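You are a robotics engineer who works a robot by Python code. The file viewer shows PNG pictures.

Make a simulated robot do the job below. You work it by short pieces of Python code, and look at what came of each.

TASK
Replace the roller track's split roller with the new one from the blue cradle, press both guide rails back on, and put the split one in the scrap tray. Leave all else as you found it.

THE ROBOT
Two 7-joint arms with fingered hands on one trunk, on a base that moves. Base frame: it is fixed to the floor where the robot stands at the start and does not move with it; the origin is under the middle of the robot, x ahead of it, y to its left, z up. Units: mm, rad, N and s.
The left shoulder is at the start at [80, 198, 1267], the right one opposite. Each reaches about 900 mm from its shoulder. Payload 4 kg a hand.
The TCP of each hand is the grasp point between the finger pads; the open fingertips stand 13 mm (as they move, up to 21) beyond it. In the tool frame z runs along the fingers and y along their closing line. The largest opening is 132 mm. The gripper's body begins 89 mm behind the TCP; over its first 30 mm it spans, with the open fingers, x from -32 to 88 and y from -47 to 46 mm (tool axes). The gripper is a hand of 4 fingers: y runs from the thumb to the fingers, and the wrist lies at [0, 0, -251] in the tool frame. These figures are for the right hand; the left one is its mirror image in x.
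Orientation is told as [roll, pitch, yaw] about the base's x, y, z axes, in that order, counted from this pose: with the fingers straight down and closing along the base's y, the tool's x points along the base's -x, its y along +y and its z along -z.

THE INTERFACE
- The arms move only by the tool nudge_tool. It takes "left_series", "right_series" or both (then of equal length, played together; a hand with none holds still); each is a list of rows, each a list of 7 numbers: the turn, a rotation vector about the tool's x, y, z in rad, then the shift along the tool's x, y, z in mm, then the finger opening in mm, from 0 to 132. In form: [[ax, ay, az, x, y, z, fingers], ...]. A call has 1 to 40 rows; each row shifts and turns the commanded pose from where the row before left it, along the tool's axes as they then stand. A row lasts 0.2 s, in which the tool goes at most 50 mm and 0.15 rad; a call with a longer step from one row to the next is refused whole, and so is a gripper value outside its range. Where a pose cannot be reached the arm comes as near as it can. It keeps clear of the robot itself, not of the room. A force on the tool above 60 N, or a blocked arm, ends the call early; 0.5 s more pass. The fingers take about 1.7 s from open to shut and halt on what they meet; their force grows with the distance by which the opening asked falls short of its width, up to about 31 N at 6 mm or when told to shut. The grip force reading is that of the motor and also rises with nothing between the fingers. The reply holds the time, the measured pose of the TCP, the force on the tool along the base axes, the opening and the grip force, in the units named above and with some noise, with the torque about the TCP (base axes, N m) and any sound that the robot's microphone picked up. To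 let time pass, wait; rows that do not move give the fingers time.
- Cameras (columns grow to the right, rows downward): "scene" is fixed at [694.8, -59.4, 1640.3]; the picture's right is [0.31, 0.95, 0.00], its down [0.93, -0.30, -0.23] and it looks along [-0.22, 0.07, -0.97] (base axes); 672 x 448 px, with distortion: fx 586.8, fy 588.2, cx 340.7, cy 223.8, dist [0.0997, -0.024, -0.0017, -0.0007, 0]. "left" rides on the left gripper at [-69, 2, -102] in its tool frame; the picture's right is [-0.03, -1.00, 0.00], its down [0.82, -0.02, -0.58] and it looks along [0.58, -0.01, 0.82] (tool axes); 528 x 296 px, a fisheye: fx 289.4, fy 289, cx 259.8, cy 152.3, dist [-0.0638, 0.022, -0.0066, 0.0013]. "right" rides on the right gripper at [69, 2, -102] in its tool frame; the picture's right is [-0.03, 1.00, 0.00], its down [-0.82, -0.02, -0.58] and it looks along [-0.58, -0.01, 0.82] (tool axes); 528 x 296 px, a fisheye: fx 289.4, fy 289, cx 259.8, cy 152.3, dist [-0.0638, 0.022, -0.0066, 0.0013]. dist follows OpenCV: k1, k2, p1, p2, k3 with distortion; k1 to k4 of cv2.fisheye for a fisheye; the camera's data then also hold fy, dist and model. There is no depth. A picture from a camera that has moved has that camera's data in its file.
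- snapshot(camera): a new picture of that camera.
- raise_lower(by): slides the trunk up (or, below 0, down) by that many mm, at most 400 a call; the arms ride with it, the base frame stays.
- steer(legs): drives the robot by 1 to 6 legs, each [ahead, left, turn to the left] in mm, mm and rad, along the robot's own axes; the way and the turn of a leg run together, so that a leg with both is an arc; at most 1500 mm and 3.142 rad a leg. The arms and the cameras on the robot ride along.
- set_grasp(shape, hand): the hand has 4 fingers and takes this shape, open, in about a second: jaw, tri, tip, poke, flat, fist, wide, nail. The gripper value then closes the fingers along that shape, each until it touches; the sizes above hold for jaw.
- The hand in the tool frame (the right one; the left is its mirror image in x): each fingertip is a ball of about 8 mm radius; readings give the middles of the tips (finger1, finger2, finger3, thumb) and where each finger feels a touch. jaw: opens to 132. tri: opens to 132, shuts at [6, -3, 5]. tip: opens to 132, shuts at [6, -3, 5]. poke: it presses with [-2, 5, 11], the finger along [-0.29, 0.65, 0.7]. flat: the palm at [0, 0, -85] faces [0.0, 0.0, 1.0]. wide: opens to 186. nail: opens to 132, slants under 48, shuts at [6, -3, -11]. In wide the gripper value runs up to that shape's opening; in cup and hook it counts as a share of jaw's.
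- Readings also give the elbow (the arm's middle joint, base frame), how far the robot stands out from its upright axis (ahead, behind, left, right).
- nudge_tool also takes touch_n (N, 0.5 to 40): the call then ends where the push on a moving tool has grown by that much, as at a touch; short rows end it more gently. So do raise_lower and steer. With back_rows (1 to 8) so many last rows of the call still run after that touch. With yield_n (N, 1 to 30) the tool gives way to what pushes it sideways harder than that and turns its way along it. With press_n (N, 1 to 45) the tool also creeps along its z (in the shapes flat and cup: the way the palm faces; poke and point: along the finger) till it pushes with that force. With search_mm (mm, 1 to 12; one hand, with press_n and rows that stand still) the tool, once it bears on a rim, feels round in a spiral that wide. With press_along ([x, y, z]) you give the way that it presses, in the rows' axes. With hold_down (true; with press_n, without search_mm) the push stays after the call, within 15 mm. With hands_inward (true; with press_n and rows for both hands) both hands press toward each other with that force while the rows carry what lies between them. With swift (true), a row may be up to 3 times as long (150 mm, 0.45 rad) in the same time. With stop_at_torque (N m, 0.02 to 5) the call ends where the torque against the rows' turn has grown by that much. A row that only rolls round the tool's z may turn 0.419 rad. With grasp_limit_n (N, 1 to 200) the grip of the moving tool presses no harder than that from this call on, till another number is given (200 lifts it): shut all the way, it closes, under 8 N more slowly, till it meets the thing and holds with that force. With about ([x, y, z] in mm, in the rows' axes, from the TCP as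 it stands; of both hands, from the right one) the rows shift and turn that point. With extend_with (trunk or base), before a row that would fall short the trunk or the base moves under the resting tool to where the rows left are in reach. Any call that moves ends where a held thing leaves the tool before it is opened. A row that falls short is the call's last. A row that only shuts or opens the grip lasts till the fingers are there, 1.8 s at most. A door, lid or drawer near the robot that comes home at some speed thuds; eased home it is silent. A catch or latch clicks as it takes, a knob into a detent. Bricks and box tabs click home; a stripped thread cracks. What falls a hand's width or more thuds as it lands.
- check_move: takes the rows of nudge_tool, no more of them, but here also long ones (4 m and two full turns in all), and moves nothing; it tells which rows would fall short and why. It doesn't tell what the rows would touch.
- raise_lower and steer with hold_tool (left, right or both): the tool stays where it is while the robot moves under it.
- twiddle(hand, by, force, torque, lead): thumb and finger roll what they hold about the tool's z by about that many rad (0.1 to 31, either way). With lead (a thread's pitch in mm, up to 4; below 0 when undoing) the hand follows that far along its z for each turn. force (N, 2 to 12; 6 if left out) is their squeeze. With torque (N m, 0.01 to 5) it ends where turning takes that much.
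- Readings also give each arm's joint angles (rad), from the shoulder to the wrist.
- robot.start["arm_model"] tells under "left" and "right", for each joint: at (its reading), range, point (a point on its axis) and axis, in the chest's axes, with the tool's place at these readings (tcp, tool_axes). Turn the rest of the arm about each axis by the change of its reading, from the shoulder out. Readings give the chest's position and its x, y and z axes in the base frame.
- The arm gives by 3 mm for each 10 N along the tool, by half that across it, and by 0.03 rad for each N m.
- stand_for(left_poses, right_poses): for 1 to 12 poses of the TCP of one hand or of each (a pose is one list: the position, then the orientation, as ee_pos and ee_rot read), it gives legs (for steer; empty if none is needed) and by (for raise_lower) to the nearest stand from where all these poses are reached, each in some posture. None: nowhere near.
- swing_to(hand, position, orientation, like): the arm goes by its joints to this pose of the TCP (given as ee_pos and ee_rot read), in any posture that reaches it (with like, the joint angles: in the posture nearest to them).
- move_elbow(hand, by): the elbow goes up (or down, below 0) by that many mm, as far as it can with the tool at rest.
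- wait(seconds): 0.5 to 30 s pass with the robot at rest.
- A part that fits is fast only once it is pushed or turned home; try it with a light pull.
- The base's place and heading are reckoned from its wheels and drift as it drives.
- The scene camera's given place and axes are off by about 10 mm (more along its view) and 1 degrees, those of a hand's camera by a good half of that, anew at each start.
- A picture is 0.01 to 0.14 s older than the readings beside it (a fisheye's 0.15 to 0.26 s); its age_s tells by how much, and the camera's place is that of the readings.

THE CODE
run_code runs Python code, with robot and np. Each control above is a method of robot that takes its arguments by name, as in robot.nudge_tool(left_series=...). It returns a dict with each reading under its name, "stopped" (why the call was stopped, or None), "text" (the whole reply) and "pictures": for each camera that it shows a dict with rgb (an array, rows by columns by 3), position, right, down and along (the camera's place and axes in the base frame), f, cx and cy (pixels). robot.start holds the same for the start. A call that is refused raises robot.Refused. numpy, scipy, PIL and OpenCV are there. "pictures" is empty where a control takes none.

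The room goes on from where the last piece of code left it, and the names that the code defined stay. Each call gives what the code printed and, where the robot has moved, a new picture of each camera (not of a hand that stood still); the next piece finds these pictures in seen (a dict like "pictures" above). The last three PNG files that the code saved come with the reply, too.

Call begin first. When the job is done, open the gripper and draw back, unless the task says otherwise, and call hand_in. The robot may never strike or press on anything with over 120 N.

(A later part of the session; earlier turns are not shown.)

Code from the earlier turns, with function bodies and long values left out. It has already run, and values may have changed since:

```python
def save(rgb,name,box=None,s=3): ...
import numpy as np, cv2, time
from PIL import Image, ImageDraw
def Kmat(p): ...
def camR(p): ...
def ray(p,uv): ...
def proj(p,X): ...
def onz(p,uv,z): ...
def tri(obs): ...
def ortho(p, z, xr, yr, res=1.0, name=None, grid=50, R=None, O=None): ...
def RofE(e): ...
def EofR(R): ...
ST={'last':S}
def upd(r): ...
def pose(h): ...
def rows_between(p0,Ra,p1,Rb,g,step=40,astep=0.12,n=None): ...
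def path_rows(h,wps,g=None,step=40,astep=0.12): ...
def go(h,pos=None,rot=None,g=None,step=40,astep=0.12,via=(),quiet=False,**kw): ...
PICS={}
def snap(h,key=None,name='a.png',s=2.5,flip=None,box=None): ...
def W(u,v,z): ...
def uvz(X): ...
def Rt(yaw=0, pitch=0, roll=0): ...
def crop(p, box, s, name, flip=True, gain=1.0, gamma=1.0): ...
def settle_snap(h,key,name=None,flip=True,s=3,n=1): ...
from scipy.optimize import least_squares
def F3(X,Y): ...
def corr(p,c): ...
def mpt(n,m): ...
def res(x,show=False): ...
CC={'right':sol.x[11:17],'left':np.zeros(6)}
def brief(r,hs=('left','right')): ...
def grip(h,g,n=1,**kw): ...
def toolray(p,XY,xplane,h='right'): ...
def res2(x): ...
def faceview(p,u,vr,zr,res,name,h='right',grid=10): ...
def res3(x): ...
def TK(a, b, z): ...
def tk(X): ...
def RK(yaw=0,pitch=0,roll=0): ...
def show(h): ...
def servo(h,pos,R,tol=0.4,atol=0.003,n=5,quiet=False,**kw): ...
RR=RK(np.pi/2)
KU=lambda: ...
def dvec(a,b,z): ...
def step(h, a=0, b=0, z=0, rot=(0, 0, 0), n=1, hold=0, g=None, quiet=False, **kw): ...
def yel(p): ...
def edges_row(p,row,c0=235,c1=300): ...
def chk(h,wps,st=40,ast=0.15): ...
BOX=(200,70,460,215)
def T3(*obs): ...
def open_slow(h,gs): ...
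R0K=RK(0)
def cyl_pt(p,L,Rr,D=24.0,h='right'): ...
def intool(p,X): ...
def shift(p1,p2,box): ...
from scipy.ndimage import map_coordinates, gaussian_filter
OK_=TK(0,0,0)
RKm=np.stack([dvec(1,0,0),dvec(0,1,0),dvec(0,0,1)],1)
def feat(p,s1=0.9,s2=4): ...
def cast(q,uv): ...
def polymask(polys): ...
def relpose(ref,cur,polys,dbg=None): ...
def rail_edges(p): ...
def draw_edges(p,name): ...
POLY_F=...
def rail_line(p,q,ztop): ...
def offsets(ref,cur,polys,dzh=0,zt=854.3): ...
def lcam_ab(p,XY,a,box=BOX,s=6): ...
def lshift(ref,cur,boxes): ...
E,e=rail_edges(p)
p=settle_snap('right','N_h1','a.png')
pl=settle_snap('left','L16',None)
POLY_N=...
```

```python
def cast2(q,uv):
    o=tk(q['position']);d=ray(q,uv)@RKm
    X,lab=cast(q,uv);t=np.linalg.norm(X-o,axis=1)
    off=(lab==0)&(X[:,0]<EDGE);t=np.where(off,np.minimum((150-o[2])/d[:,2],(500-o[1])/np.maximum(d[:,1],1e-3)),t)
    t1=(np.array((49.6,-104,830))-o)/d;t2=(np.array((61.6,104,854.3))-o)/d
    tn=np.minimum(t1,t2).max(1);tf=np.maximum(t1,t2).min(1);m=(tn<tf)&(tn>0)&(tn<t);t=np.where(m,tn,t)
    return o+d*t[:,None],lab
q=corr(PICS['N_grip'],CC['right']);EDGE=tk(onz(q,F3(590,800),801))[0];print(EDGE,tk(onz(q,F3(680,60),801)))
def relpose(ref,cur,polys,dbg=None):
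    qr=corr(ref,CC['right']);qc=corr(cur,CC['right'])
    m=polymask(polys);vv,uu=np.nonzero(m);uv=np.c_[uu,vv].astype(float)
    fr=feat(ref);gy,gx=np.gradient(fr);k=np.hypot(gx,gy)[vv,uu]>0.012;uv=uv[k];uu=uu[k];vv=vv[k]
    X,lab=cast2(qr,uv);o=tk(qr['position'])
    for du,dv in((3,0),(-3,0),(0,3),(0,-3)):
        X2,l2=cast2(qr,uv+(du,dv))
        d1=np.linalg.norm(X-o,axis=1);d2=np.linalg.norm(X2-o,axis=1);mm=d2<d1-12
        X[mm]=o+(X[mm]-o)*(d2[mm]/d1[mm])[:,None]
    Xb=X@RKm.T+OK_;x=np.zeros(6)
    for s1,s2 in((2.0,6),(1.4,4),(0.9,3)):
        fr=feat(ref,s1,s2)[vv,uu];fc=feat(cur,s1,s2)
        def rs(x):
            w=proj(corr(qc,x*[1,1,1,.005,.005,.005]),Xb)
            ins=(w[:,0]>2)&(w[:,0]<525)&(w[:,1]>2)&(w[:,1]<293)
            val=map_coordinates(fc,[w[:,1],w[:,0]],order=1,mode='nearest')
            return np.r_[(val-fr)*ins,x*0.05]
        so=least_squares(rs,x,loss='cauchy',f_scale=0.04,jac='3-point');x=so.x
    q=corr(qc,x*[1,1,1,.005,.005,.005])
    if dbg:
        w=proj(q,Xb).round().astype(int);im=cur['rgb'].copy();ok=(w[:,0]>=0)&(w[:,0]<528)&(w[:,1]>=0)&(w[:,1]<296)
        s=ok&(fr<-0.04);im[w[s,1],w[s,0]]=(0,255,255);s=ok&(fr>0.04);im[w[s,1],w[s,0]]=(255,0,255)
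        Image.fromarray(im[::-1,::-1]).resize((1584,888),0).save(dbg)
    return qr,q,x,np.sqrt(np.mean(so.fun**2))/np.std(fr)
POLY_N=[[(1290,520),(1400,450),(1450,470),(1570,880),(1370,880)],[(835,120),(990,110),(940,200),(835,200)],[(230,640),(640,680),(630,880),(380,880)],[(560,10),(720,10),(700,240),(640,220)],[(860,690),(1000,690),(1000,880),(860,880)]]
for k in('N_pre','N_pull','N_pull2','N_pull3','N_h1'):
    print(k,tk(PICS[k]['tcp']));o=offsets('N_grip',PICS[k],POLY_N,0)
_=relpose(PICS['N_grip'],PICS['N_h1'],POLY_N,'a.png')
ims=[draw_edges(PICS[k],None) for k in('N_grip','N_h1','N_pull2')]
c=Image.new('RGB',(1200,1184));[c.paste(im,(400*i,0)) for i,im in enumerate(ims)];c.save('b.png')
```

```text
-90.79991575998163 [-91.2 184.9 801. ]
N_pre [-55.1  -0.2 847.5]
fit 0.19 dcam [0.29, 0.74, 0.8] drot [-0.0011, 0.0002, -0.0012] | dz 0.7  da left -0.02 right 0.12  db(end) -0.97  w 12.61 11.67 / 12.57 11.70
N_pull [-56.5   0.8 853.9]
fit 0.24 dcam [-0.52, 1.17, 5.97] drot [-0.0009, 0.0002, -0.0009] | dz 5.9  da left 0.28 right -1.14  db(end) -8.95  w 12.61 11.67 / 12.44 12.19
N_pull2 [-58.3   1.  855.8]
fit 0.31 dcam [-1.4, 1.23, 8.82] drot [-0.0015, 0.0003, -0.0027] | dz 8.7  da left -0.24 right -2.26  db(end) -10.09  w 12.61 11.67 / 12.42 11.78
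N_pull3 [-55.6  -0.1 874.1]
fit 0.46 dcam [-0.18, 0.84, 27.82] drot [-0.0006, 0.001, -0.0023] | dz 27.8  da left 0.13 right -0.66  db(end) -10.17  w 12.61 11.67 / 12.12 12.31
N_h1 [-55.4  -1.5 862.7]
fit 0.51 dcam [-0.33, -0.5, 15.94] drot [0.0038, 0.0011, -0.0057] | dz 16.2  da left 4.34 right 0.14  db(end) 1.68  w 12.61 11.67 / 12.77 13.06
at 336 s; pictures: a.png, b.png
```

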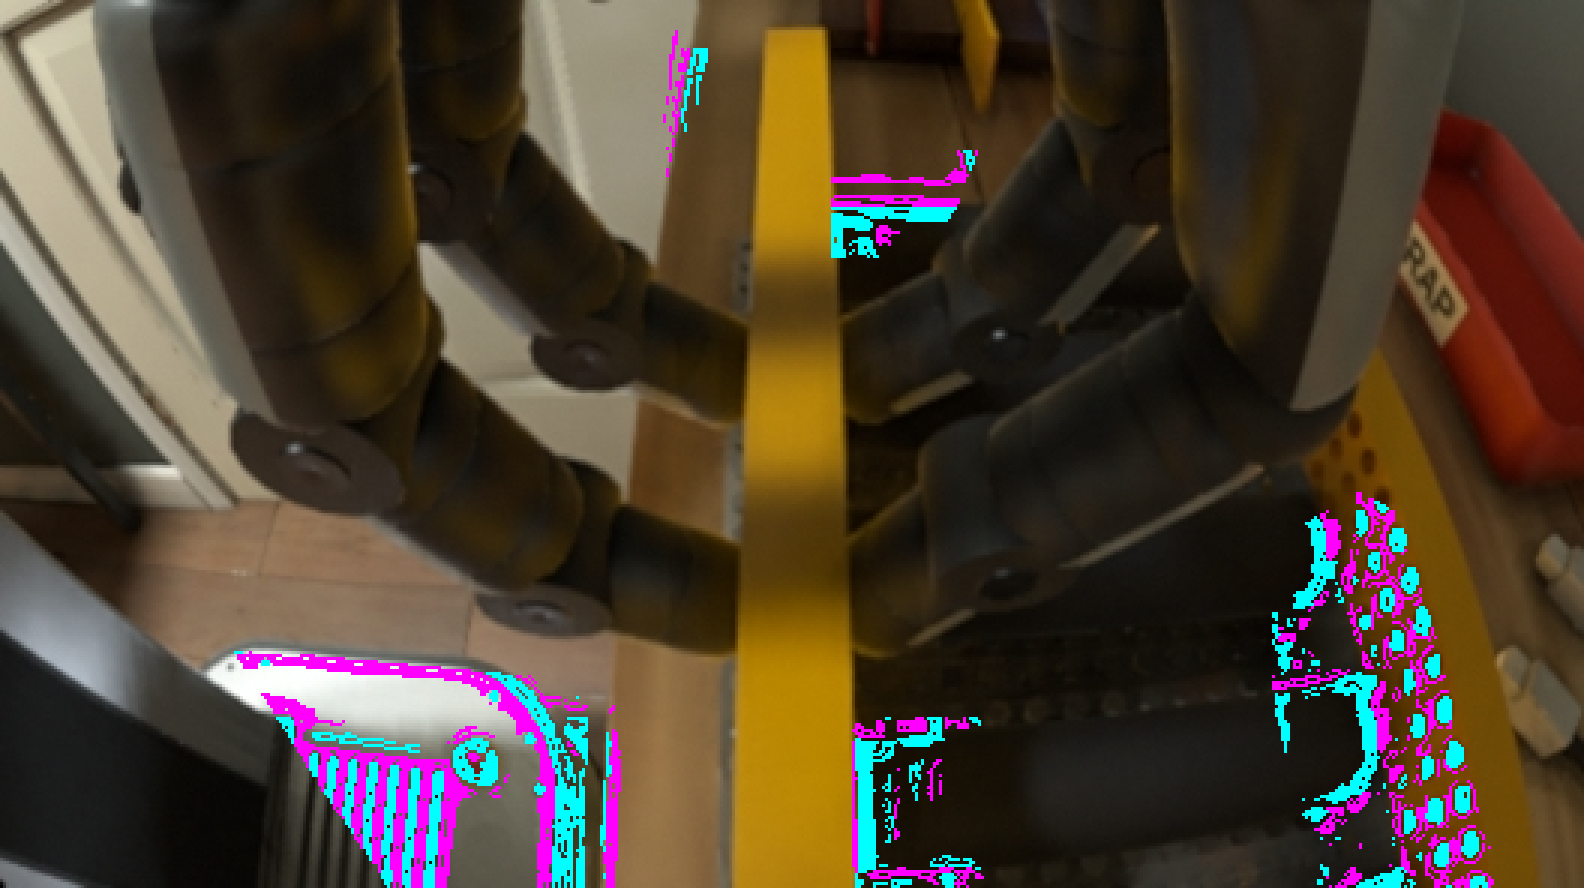

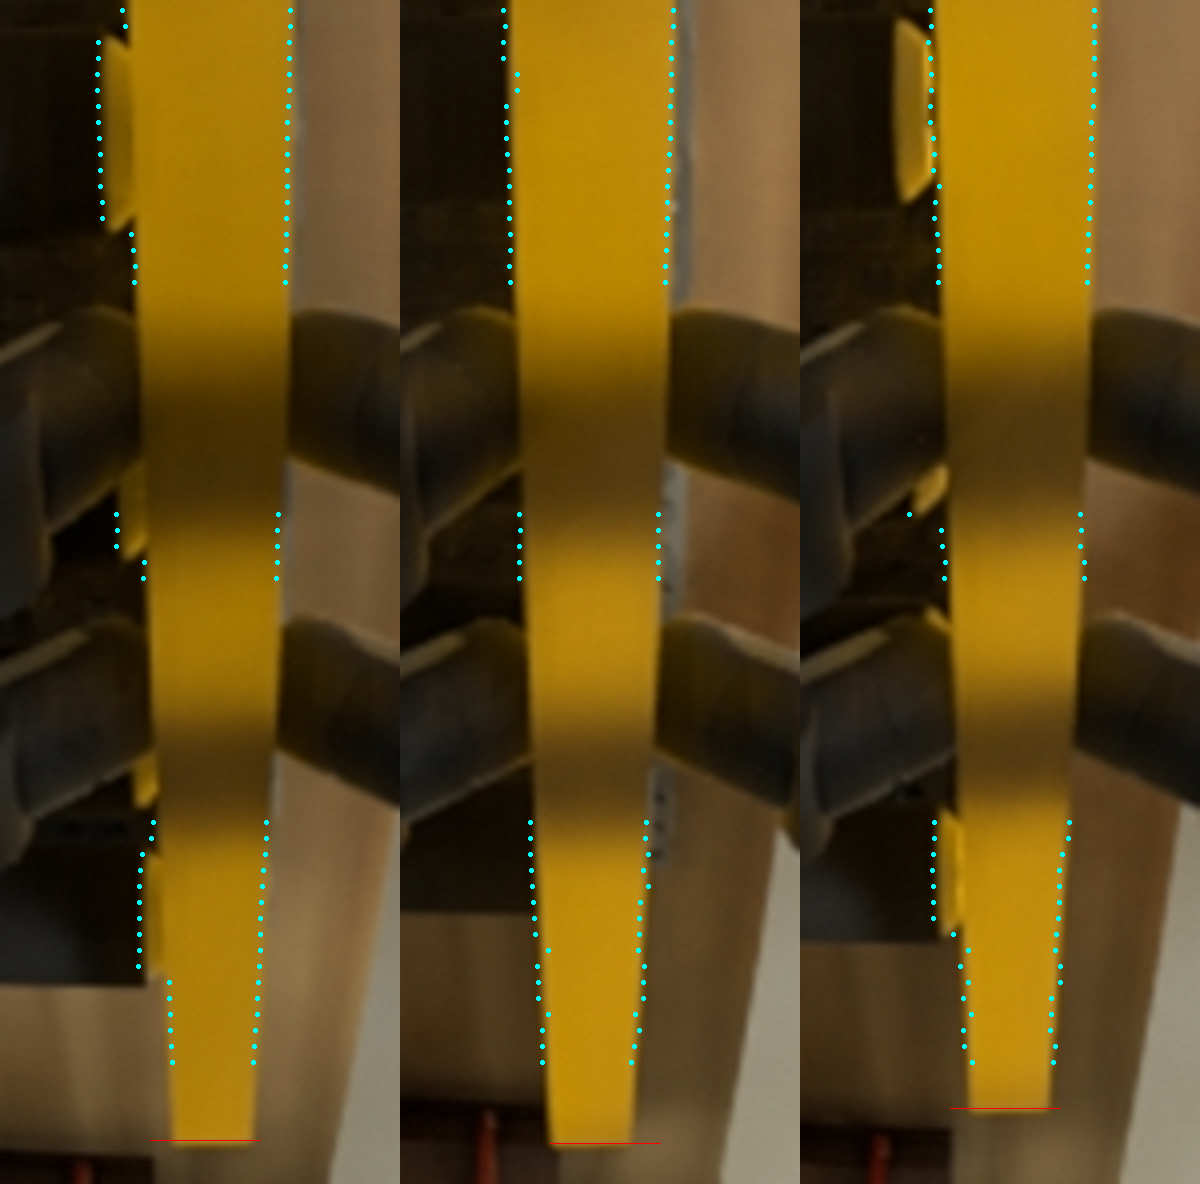

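```python
def rail_edges(p):
    y=yel(p);out=[]
    for row in list(range(2,72,4))+list(range(128,148,4))+list(range(205,266,4)):
        yy=y[row-1:row+2].mean(0);g=np.gradient(gaussian_filter(yy,0.6))
        hw=np.interp(row,[0,100,200,280],[20.3,19,14.5,10.3]);c=np.interp(row,[0,280],[265,265.5])
        e=[]
        for s in(1,-1):
            k0=int(round(c-s*hw));k=k0-7+np.argmax(s*g[k0-7:k0+8]);w=np.clip(s*g[k-2:k+3],0,None)**2
            e.append((w*np.arange(k-2,k+3)).sum()/w.sum())
        out.append((row,*e))
    col=y[:,261:271].mean(1);g=-np.gradient(gaussian_filter(col,0.6));k=262+np.argmax(g[262:294]);w=np.clip(g[k-2:k+3],0,None)**2
    return np.array(out),(w*np.arange(k-2,k+3)).sum()/w.sum()
POLY_N=POLY_N[:4]
for k in('N_pre','N_pull','N_h1'): o=offsets('N_grip',PICS[k],POLY_N,0)
da,sl,dz=o
step('right',a=-da,b=-0.4,z=-7,rot=(0,0,sl),n=5,hold=2,quiet=True,touch_n=3)
p=settle_snap('right','N_h2','a.png');show('right');o=offsets('N_grip',p,POLY_N,0)
pl=settle_snap('left','L17',None);crop(pl,BOX,6,'b.png',gamma=0.8)
```

```text
fit 0.16 dcam [0.33, 0.67, 0.77] drot [-0.0009, 0.0002, -0.0009] | dz 0.7  da left -0.04 right 0.11  db(end) -1.21  w 12.51 12.34 / 12.37 12.31
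fit 0.22 dcam [-0.42, 1.06, 5.9] drot [-0.0005, 0.0002, -0.0003] | dz 5.9  da left -0.36 right -0.81  db(end) -9.82  w 12.51 12.34 / 12.37 11.69
fit 0.48 dcam [0.51, -0.94, 15.26] drot [0.0059, 0.0019, -0.0028] | dz 15.6  da left 4.19 right 1.08  db(end) 0.93  w 12.51 12.34 / 12.53 12.68
right abz [-59.1  -1.3 855.9] rpy [-0.004, -0.003, 1.583] F [ 0.1 -0.1 -0.6] T [-0.01, -0.01, -0.02] w 11.2 gf 30.9
fit 0.34 dcam [-1.11, -1.41, 8.51] drot [0.0046, 0.0022, 0.0055] | dz 8.8  da left 1.15 right -0.23  db(end) 0.03  w 12.51 12.34 / 12.47 12.73
at 339 s; pictures: scene, right, a.png, b.png
```

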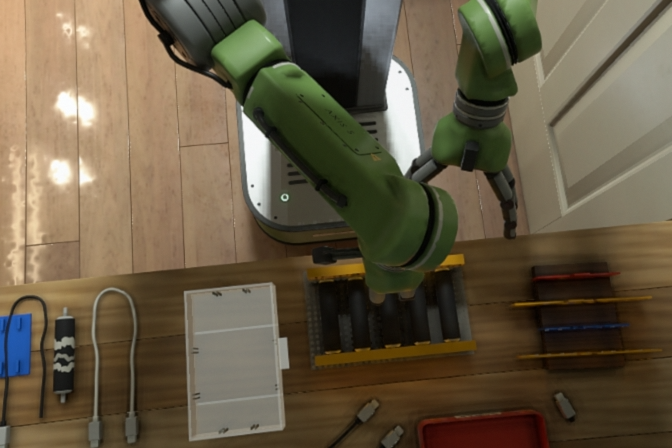

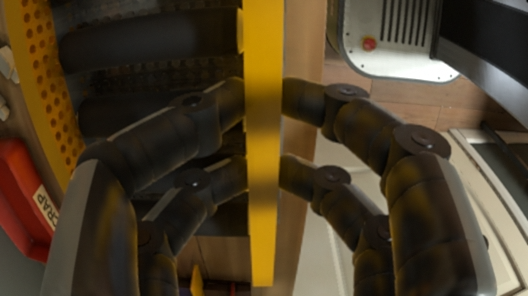

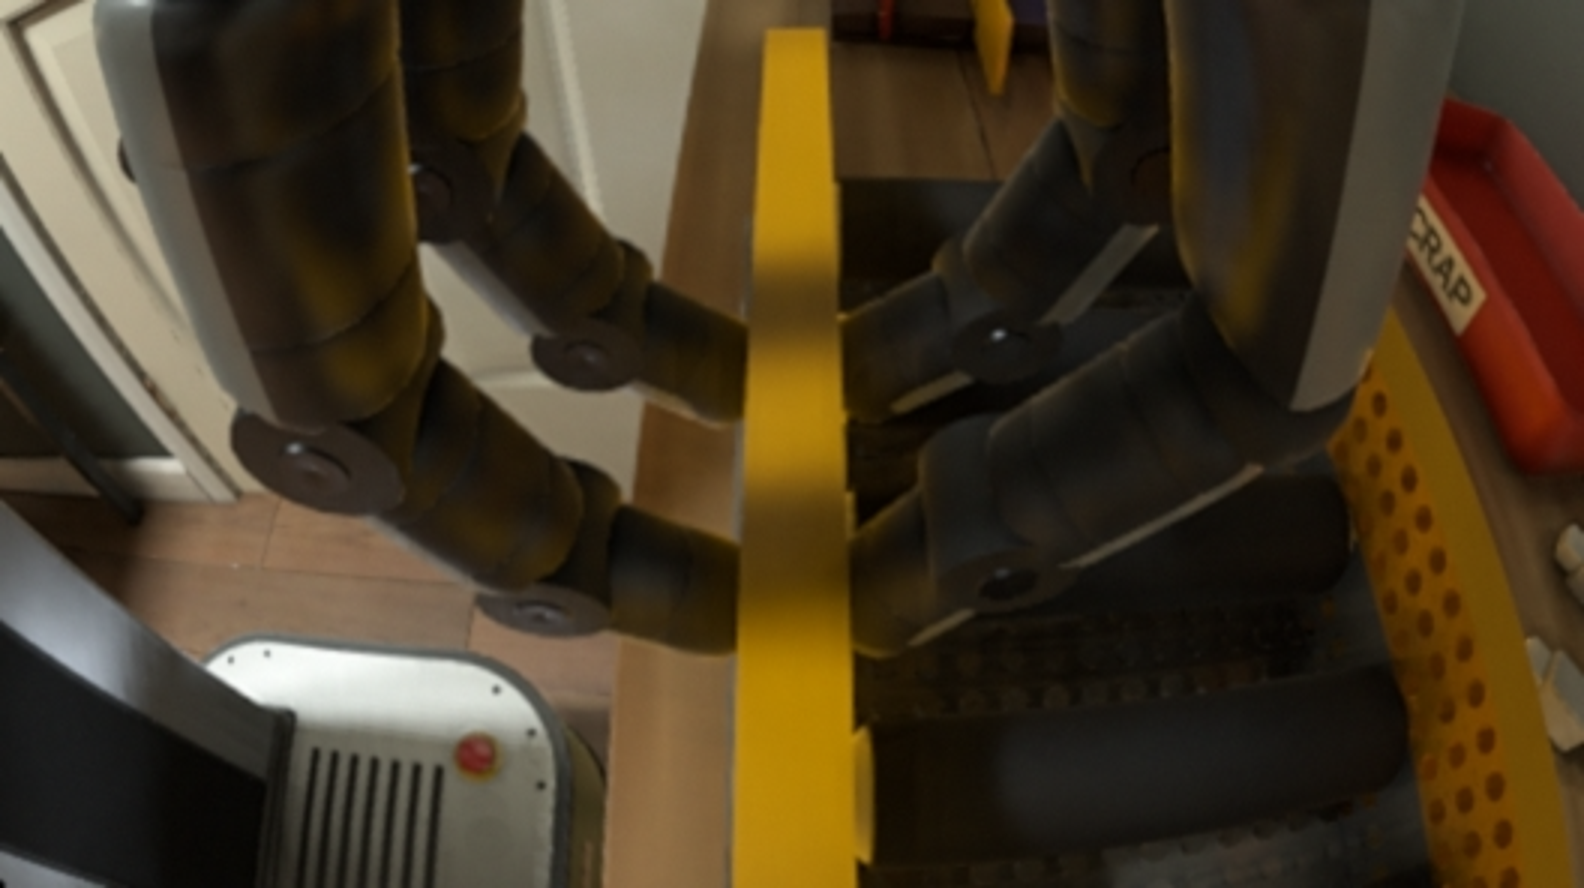

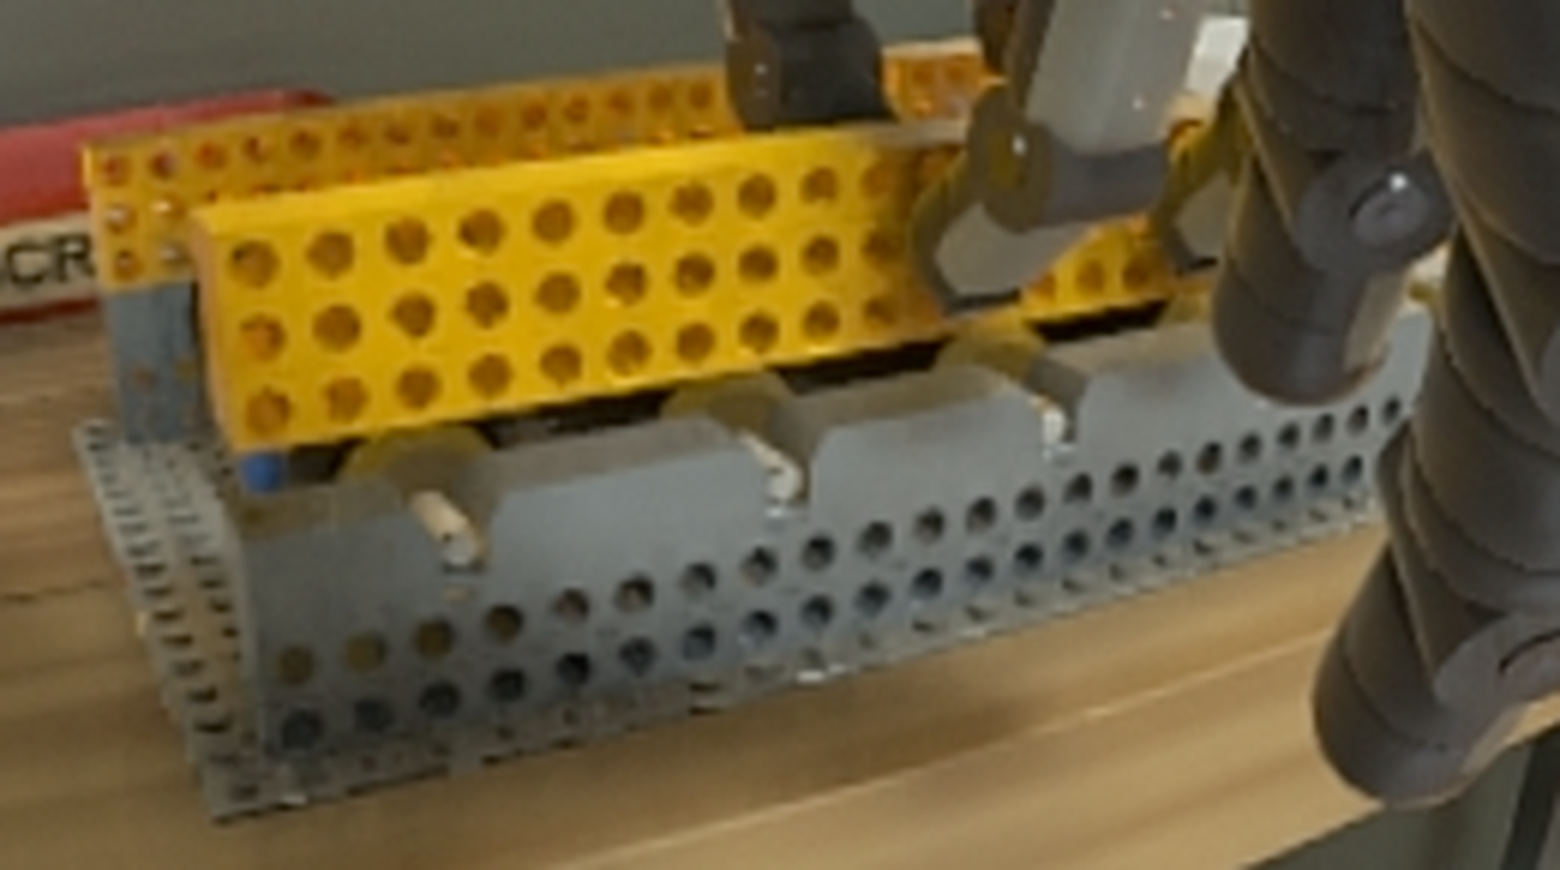

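```python
step('right',a=-0.5,b=0.3,z=-1,rot=(-0.004,0,0.007),n=3,hold=2,quiet=True,touch_n=3)
p=settle_snap('right','N_h3',None);show('right');o=offsets('N_grip',p,POLY_N,0)
for i in range(3):
    da,sl,dz=o
    if abs(da)+abs(sl)*100<0.75: break
    step('right',a=-da*0.7,rot=(0,0,sl*0.7),n=2,hold=2,quiet=True,touch_n=3)
    p=settle_snap('right','N_h3',None);show('right');o=offsets('N_grip',p,POLY_N,0)
pl=settle_snap('left','L18',None);crop(pl,BOX,6,'a.png',gamma=0.8)
da,sl,dz=o
if abs(da)+abs(sl)*100<1.0:
    r=step('right',z=-11,n=15,touch_n=4)
    p=settle_snap('right','N_h4',None);show('right');o=offsets('N_grip',p,POLY_N,0)
    pl=settle_snap('left','L19',None);crop(pl,BOX,6,'b.png',gamma=0.8)
```

```text
right abz [-58.9  -0.9 855.4] rpy [-0.004, -0.004, 1.591] F [-0.2  0.1 -0.4] T [0.02, -0.05, 0.01] w 11.2 gf 31.3
fit 0.32 dcam [-1.21, -1.26, 7.36] drot [0.0046, 0.0029, 0.0149] | dz 7.7  da left -0.56 right -0.06  db(end) 0.13  w 12.51 12.34 / 12.48 12.71
STOPPED: stopped in row 15 (right hand): the force on the tool changed by as much as was asked; the commanded pose now lies on the row's line, as far along as the tool got
right abz [-59.1  -0.9 847.6] rpy [-0.002, -0.003, 1.592] F [ 1.6  1.6 -0.8] T [-0.05, 0.09, -0.02] w 11.2 gf 31.0
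   > right_touch: [[19.0, 6.1, 3.9], [-18.1, 5.3, 3.6], [-18.1, -8.5, 3.9], [19.1, -7.0, 4.6]]
   > heard: snap
   > stopped in row 15 (right hand): the force on the tool changed by as much as was asked; the commanded pose now lies on the row's line, as far along as the tool got
right abz [-59.1  -0.9 847.6] rpy [-0.002, -0.003, 1.592] F [ 1.5  0.7 -0.3] T [-0.04, 0.05, -0.04] w 11.2 gf 30.7
fit 0.30 dcam [-0.92, -0.42, -0.38] drot [0.0028, 0.0048, 0.0139] | dz -0.2  da left 0.00 right 0.14  db(end) 0.24  w 12.51 12.34 / 12.58 12.69
at 345 s; pictures: scene, right, a.png, b.png
```

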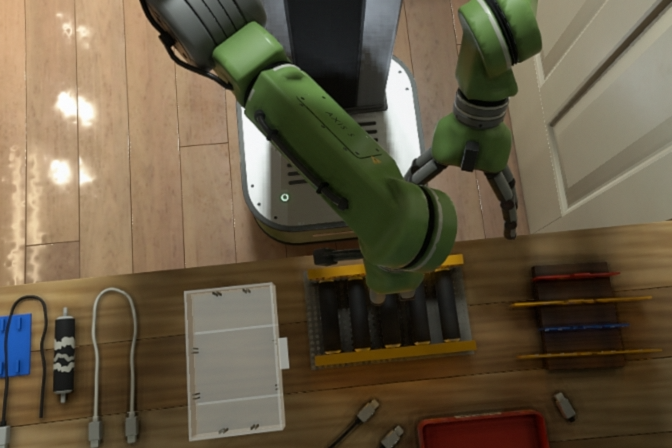

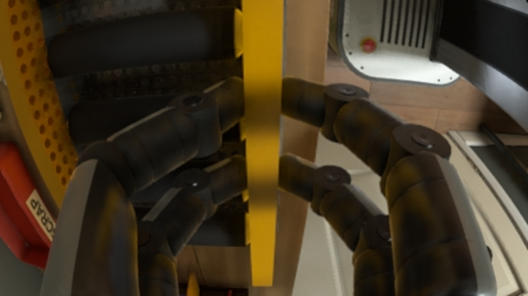

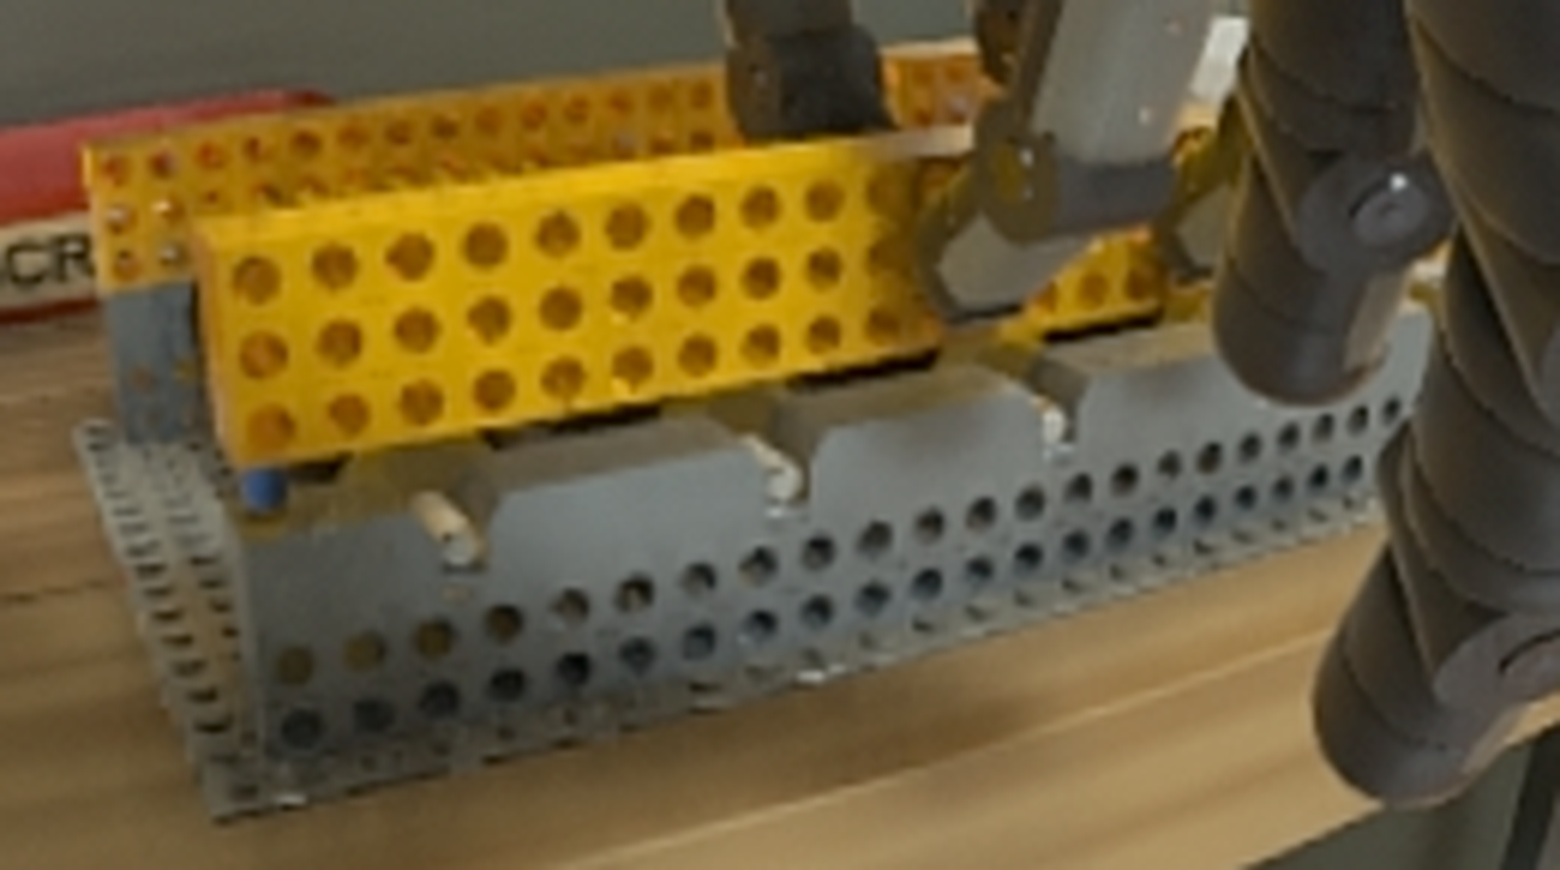

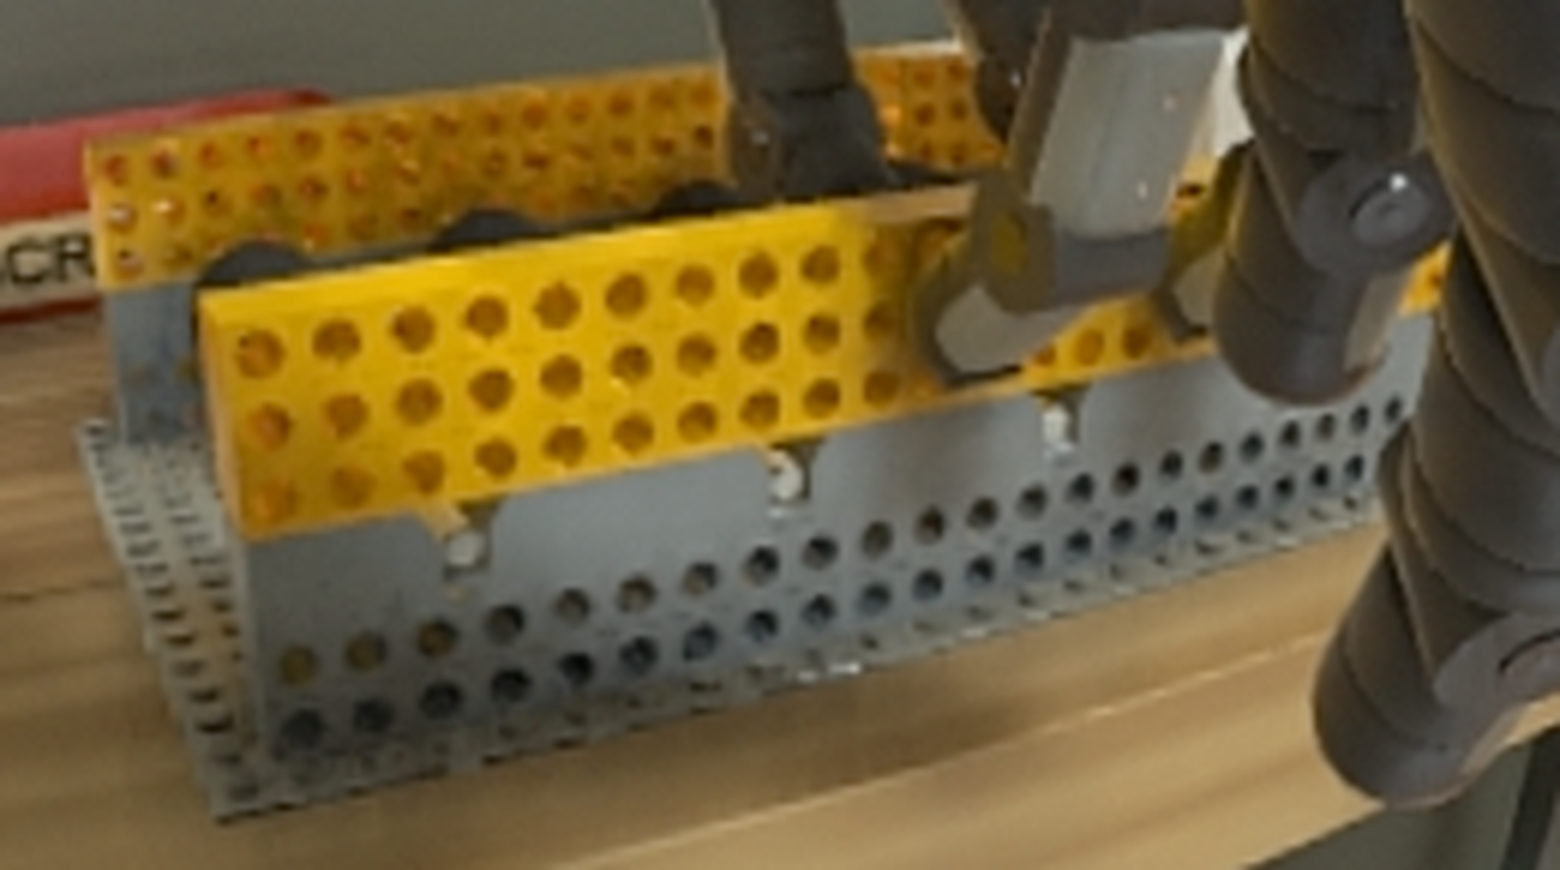

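```python
r=step('right',n=1,hold=7,press_n=10)
open_slow('right',[6,9,13,13,17,17,22,30])
r=step('right',z=40,n=5)
grip('right',0,grasp_limit_n=200)
for a,b in((-56.5,-78),(-56.5,78),(54.5,78),(54.5,-78)):
    print('---',a,b)
    go('right',TK(a,b,886),RR,step=20,quiet=True)
    go('right',TK(a,b,874),RR,step=4,quiet=True,touch_n=3)
    r=step('right',z=-11,n=10,touch_n=3,quiet=True)
    if r['stopped']:
        print('touch z',tk(pose('right')[0]),[l for l in r['text'].split('\n') if 'heard' in l])
        r=step('right',n=1,hold=8,press_n=12)
    else: print('no touch');show('right')
    step('right',z=20,n=4,quiet=True);print([l for l in ST['last']['text'].split('\n') if 'heard' in l])
pl=settle_snap('left','L20',None);crop(pl,BOX,6,'a.png',gamma=0.8)
```

```text
right abz [-59.   -0.9 847.2] rpy [-0.004, -0.003, 1.593] F [ 0.  -0.7  9.2] T [-0.05, 0.08, -0.04] w 11.3 gf 30.9
   > right_touch: [[19.6, 5.5, 4.5], [-18.0, 4.6, 2.9], [-19.6, -6.4, 4.3], [18.5, -6.7, 3.1]]
right abz [-59.1  -1.  847.4] rpy [-0.001, -0.001, 1.593] F [-0.9 -0.8  1.5] T [-0.04, -0.01, 0.0] w 29.6 gf 0.1
right abz [-58.9  -1.3 882. ] rpy [-0.001, -0.001, 1.593] F [ 0.5  0.  -0.6] T [-0.01, 0.03, -0.04] w 29.6 gf 0.1
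right abz [-58.8  -1.3 881.7] rpy [-0.001, -0.001, 1.593] F [-0.1 -0.1 -0.1] T [-0.01, -0.0, 0.02] w 0.2 gf 30.2
--- -56.5 -78
touch z [-55.5 -76.3 867. ] []
right abz [-56.4 -76.9 867.1] rpy [-0.005, 0.003, 1.568] F [-1.8 -1.9 11.2] T [-0.18, 0.07, 0.01] w 0.2 gf 31.2
[]
--- -56.5 78
touch z [-55.2  75.6 868.6] []
right abz [-56.4  77.  868.2] rpy [0.002, 0.0, 1.57] F [-1.2 -2.5 11.2] T [-0.26, 0.07, -0.03] w 0.2 gf 31.3
[]
--- 54.5 78
touch z [ 56.5  78.2 868.5] []
right abz [ 56.2  79.7 867.5] rpy [-0.011, 0.004, 1.568] F [-2.1 -0.8 11.1] T [-0.2, 0.06, -0.04] w 0.2 gf 31.3
[]
--- 54.5 -78
touch z [ 54.3 -76.8 868.1] []
right abz [ 54.1 -76.8 867.6] rpy [-0.006, 0.003, 1.57] F [-2.2 -0.5 10.6] T [-0.15, 0.05, -0.04] w 0.2 gf 31.7
[]
at 389 s; pictures: scene, right, a.png
```

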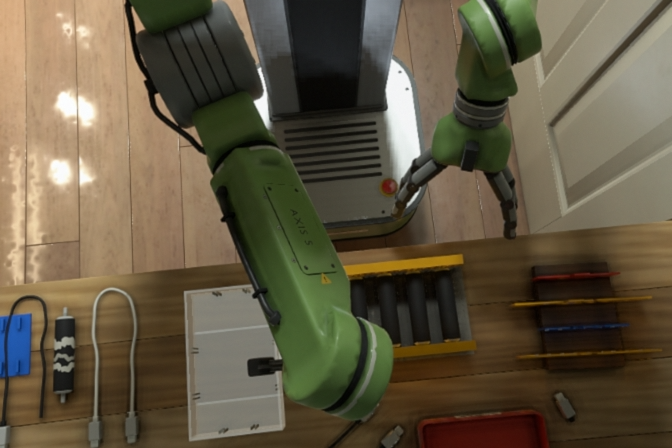

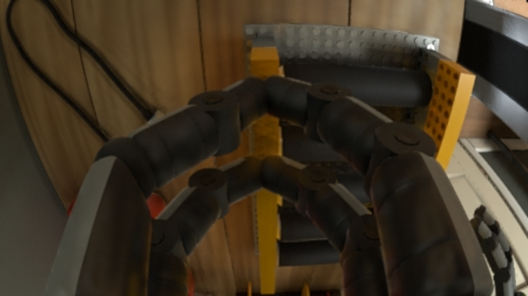

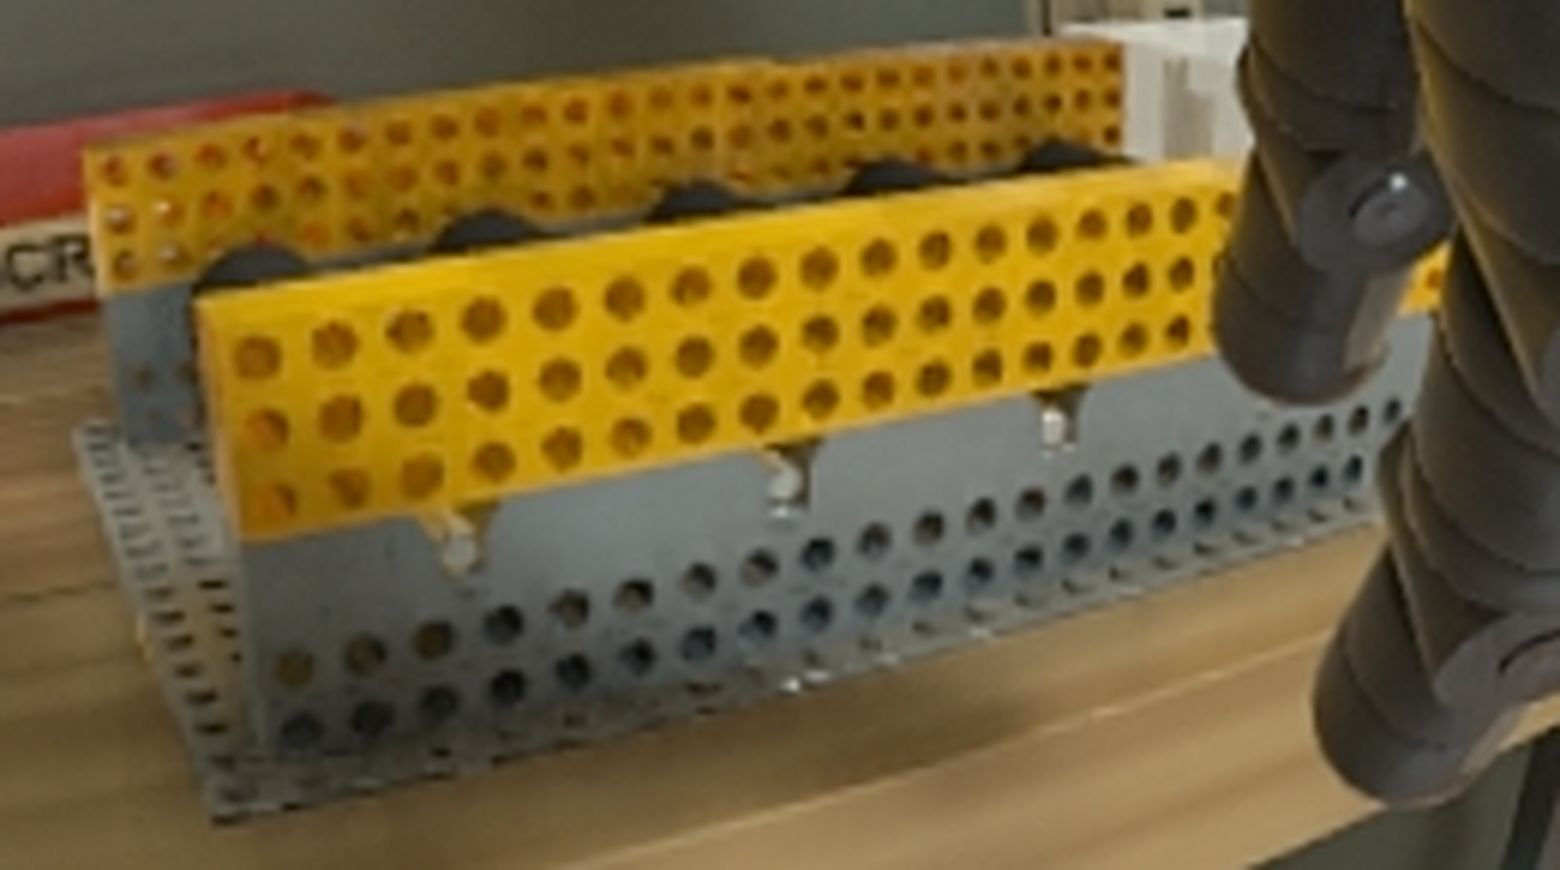

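```python
go('right',TK(55,-60,930),RR,step=15,g=132)
c=chk('right',[(TK(90,40,940),R0K)])
go('right',TK(90,40,940),R0K,step=25)
p=settle_snap('right','tray1','a.png')
```

```text
right abz [ 57.4 -59.4 931.1] rpy [-0.002, 0.002, 1.571] F [ 0.  -0.5  0.1] T [0.03, 0.01, 0.01] w 131.9 gf 0.0
11 every row is in reach
right abz [ 88.7  39.8 938.2] rpy [0.008, 0.006, -0.001] F [ 0.   0.  -0.6] T [0.01, -0.01, -0.02] w 131.8 gf 0.1
at 394 s; pictures: scene, right, a.png
```

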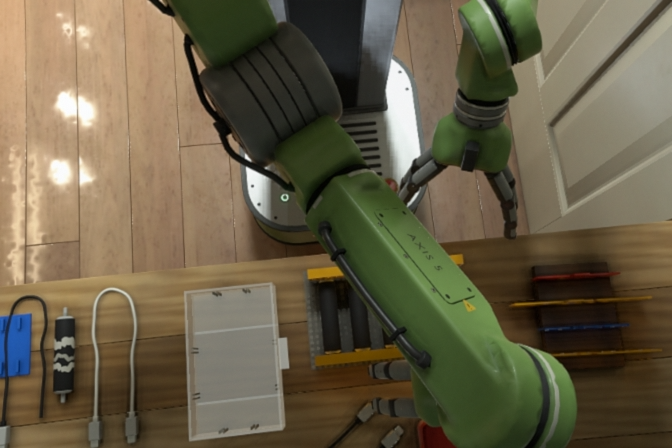

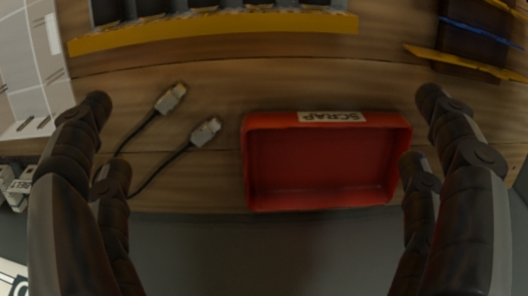

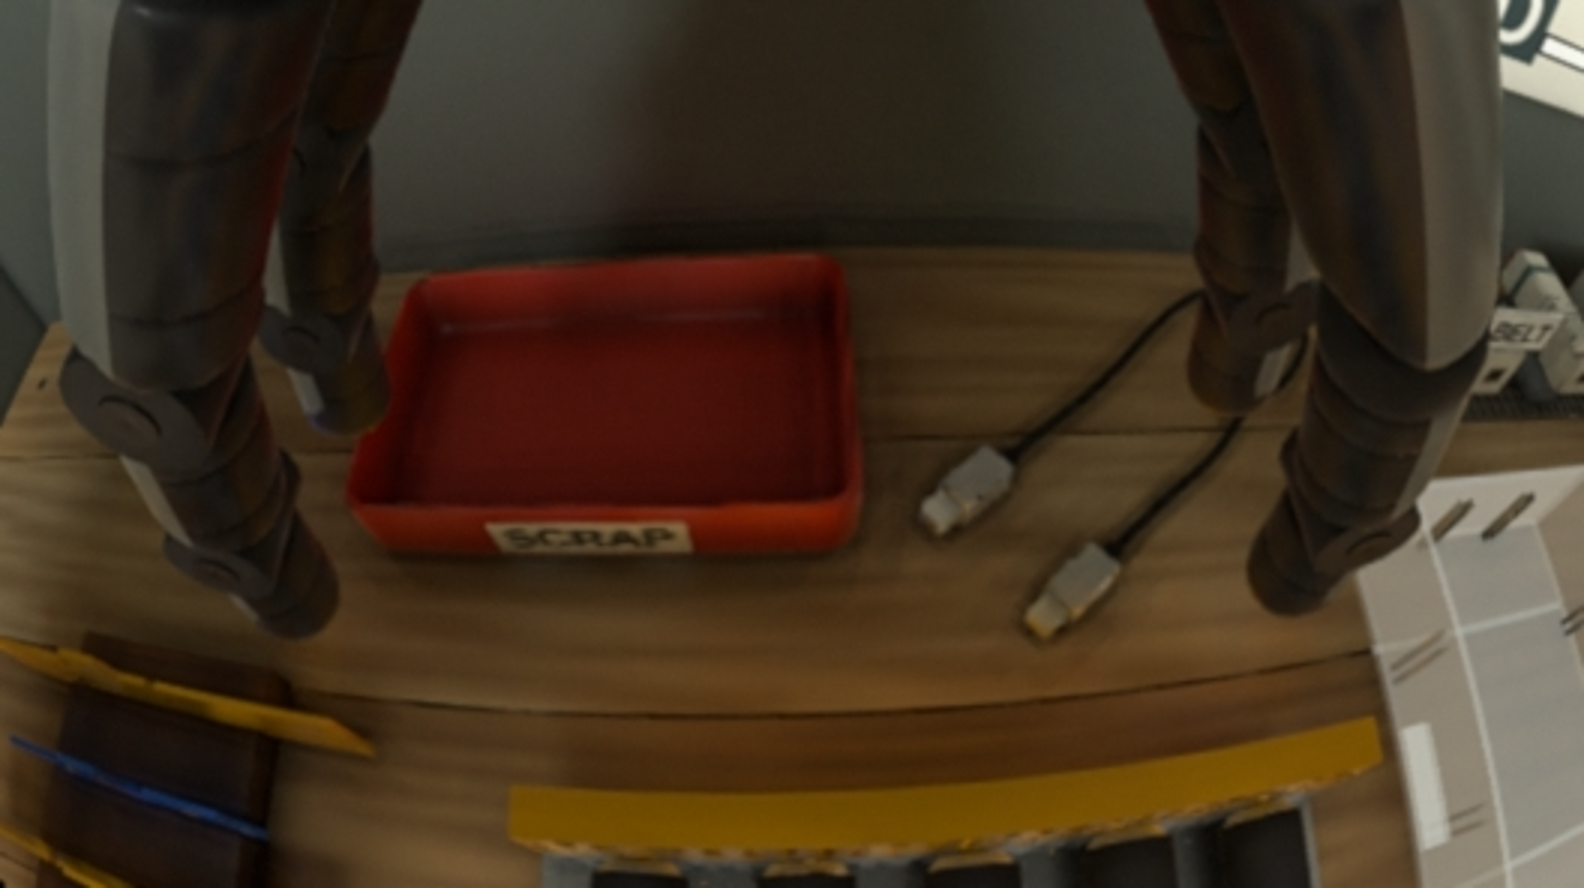

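```python
print(T3(('tray1',(838,258)),('t_top',(640,29)),('t_front',(668,195))))
q=corr(PICS['tray1'],CC['right'])
for z in (825,830):
    print([tk(onz(q,F3(*xy),z)).round().tolist() for xy in((860,498),(345,498),(842,254),(408,278))])
print('far table edge',tk(onz(q,F3(1000,248),801)))
for R_,nm in((RR,'down'),(RK(np.pi/2,-0.3),'p.3'),(RK(np.pi/2,-0.5),'p.5'),(RK(np.pi/2,-0.35,0.1),'p.35r')):
    print(nm,end=' ');chk('right',[(TK(90,40,920),RR),(TK(215,100,900),R_),(TK(215,100,822),R_)])
print(robot.stand_for(right_poses=[[*TK(215,100,820),*EofR(RR)],[*TK(215,100,900),*EofR(RR)]])['text'])
```

```text
(array([242.8,  23.4, 829.4]), [[-0.7, 0.2], [-0.2, -0.0], [0.6, -0.1]])
[[150.0, 22.0, 825.0], [152.0, 184.0, 825.0], [249.0, 22.0, 825.0], [249.0, 187.0, 825.0]]
[[147.0, 23.0, 830.0], [149.0, 180.0, 830.0], [244.0, 23.0, 830.0], [244.0, 183.0, 830.0]]
far table edge [277.6 -44.  801. ]
down 17 right hand would fall short: row 13, 14, 15, 16, 17 (row 13: the arm is stretched; short by 11.0 mm and 0.0 rad; no clear posture reaches the last pose from here; it does with the base 71.0 mm ahead and 71.0 to the left and the trunk moved by -300.0; with extend_with the robot looks for a place from which the rows are in reach)
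p.3 17 right hand would fall short: row 15, 16, 17 (row 15: the arm is stretched; short by 36.0 mm and 0.07 rad; the last pose is in reach with the trunk moved by -150.0 mm; with extend_with the robot looks for a place from which the rows are in reach)
p.5 17 right hand would fall short: row 16, 17 (row 16: the arm is stretched; short by 18.0 mm and 0.0 rad; the last pose is in reach with the trunk moved by -100.0 mm; with extend_with the robot looks for a place from which the rows are in reach)
p.35r 17 right hand would fall short: row 16, 17 (row 16: the arm is stretched; short by 39.0 mm and 0.0 rad; the last pose is in reach with the trunk moved by -100.0 mm; with extend_with the robot looks for a place from which the rows are in reach)
legs: [[225.0, 150.0, 0.0]]
by: 0.0
at 394 s; pictures: scene
```

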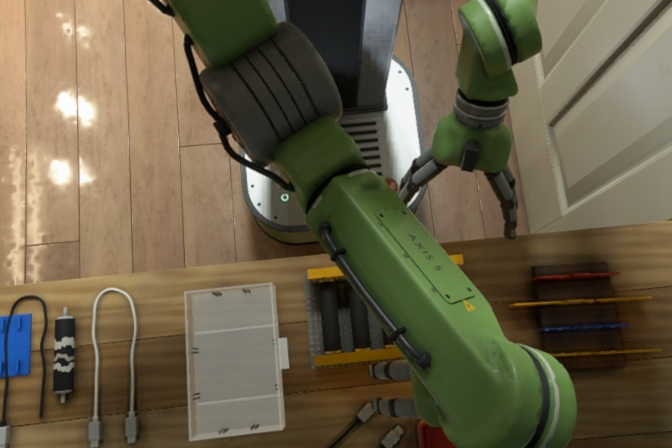

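```python
go('right',TK(10,-200,950),R0K,step=30,g=50)
wl=[(TK(-120,150,920),RK(np.pi*0.8,-0.3,-0.1)),(TK(-60,190,970),RK(np.pi/2)),(TK(-70,180,1030),RK(np.pi/4))]
c=chk('left',wl)
if 'every row' in c['text']: go('left',wl[-1][0],wl[-1][1],via=wl[:-1],step=30)
go('right',TK(10,-433,930),R0K,step=30)
go('right',TK(10,-433,870),R0K,step=12)
p=settle_snap('right','sp1','a.png')
```

```text
right abz [   8.1 -201.8  950.7] rpy [-0.0, -0.005, -0.001] F [-0.5  0.1  0. ] T [-0.01, -0.0, -0.02] w 49.6 gf 0.1
16 every row is in reach
left abz [ -69.4  181.4 1029.7] rpy [-0.002, -0.001, 0.784] F [0.6 0.6 0. ] T [-0.01, -0.01, 0.0] w 131.9 gf 0.1
right abz [   9.9 -431.8  929.4] rpy [-0.002, 0.0, -0.0] F [ 0.   0.3 -0.4] T [0.0, 0.03, -0.01] w 49.8 gf 0.0
right abz [  10.6 -432.4  870.4] rpy [0.0, 0.0, -0.0] F [ 0.1 -0.4  0.3] T [-0.05, -0.02, 0.01] w 49.8 gf 0.1
at 405 s; pictures: scene, right, left, a.png
```

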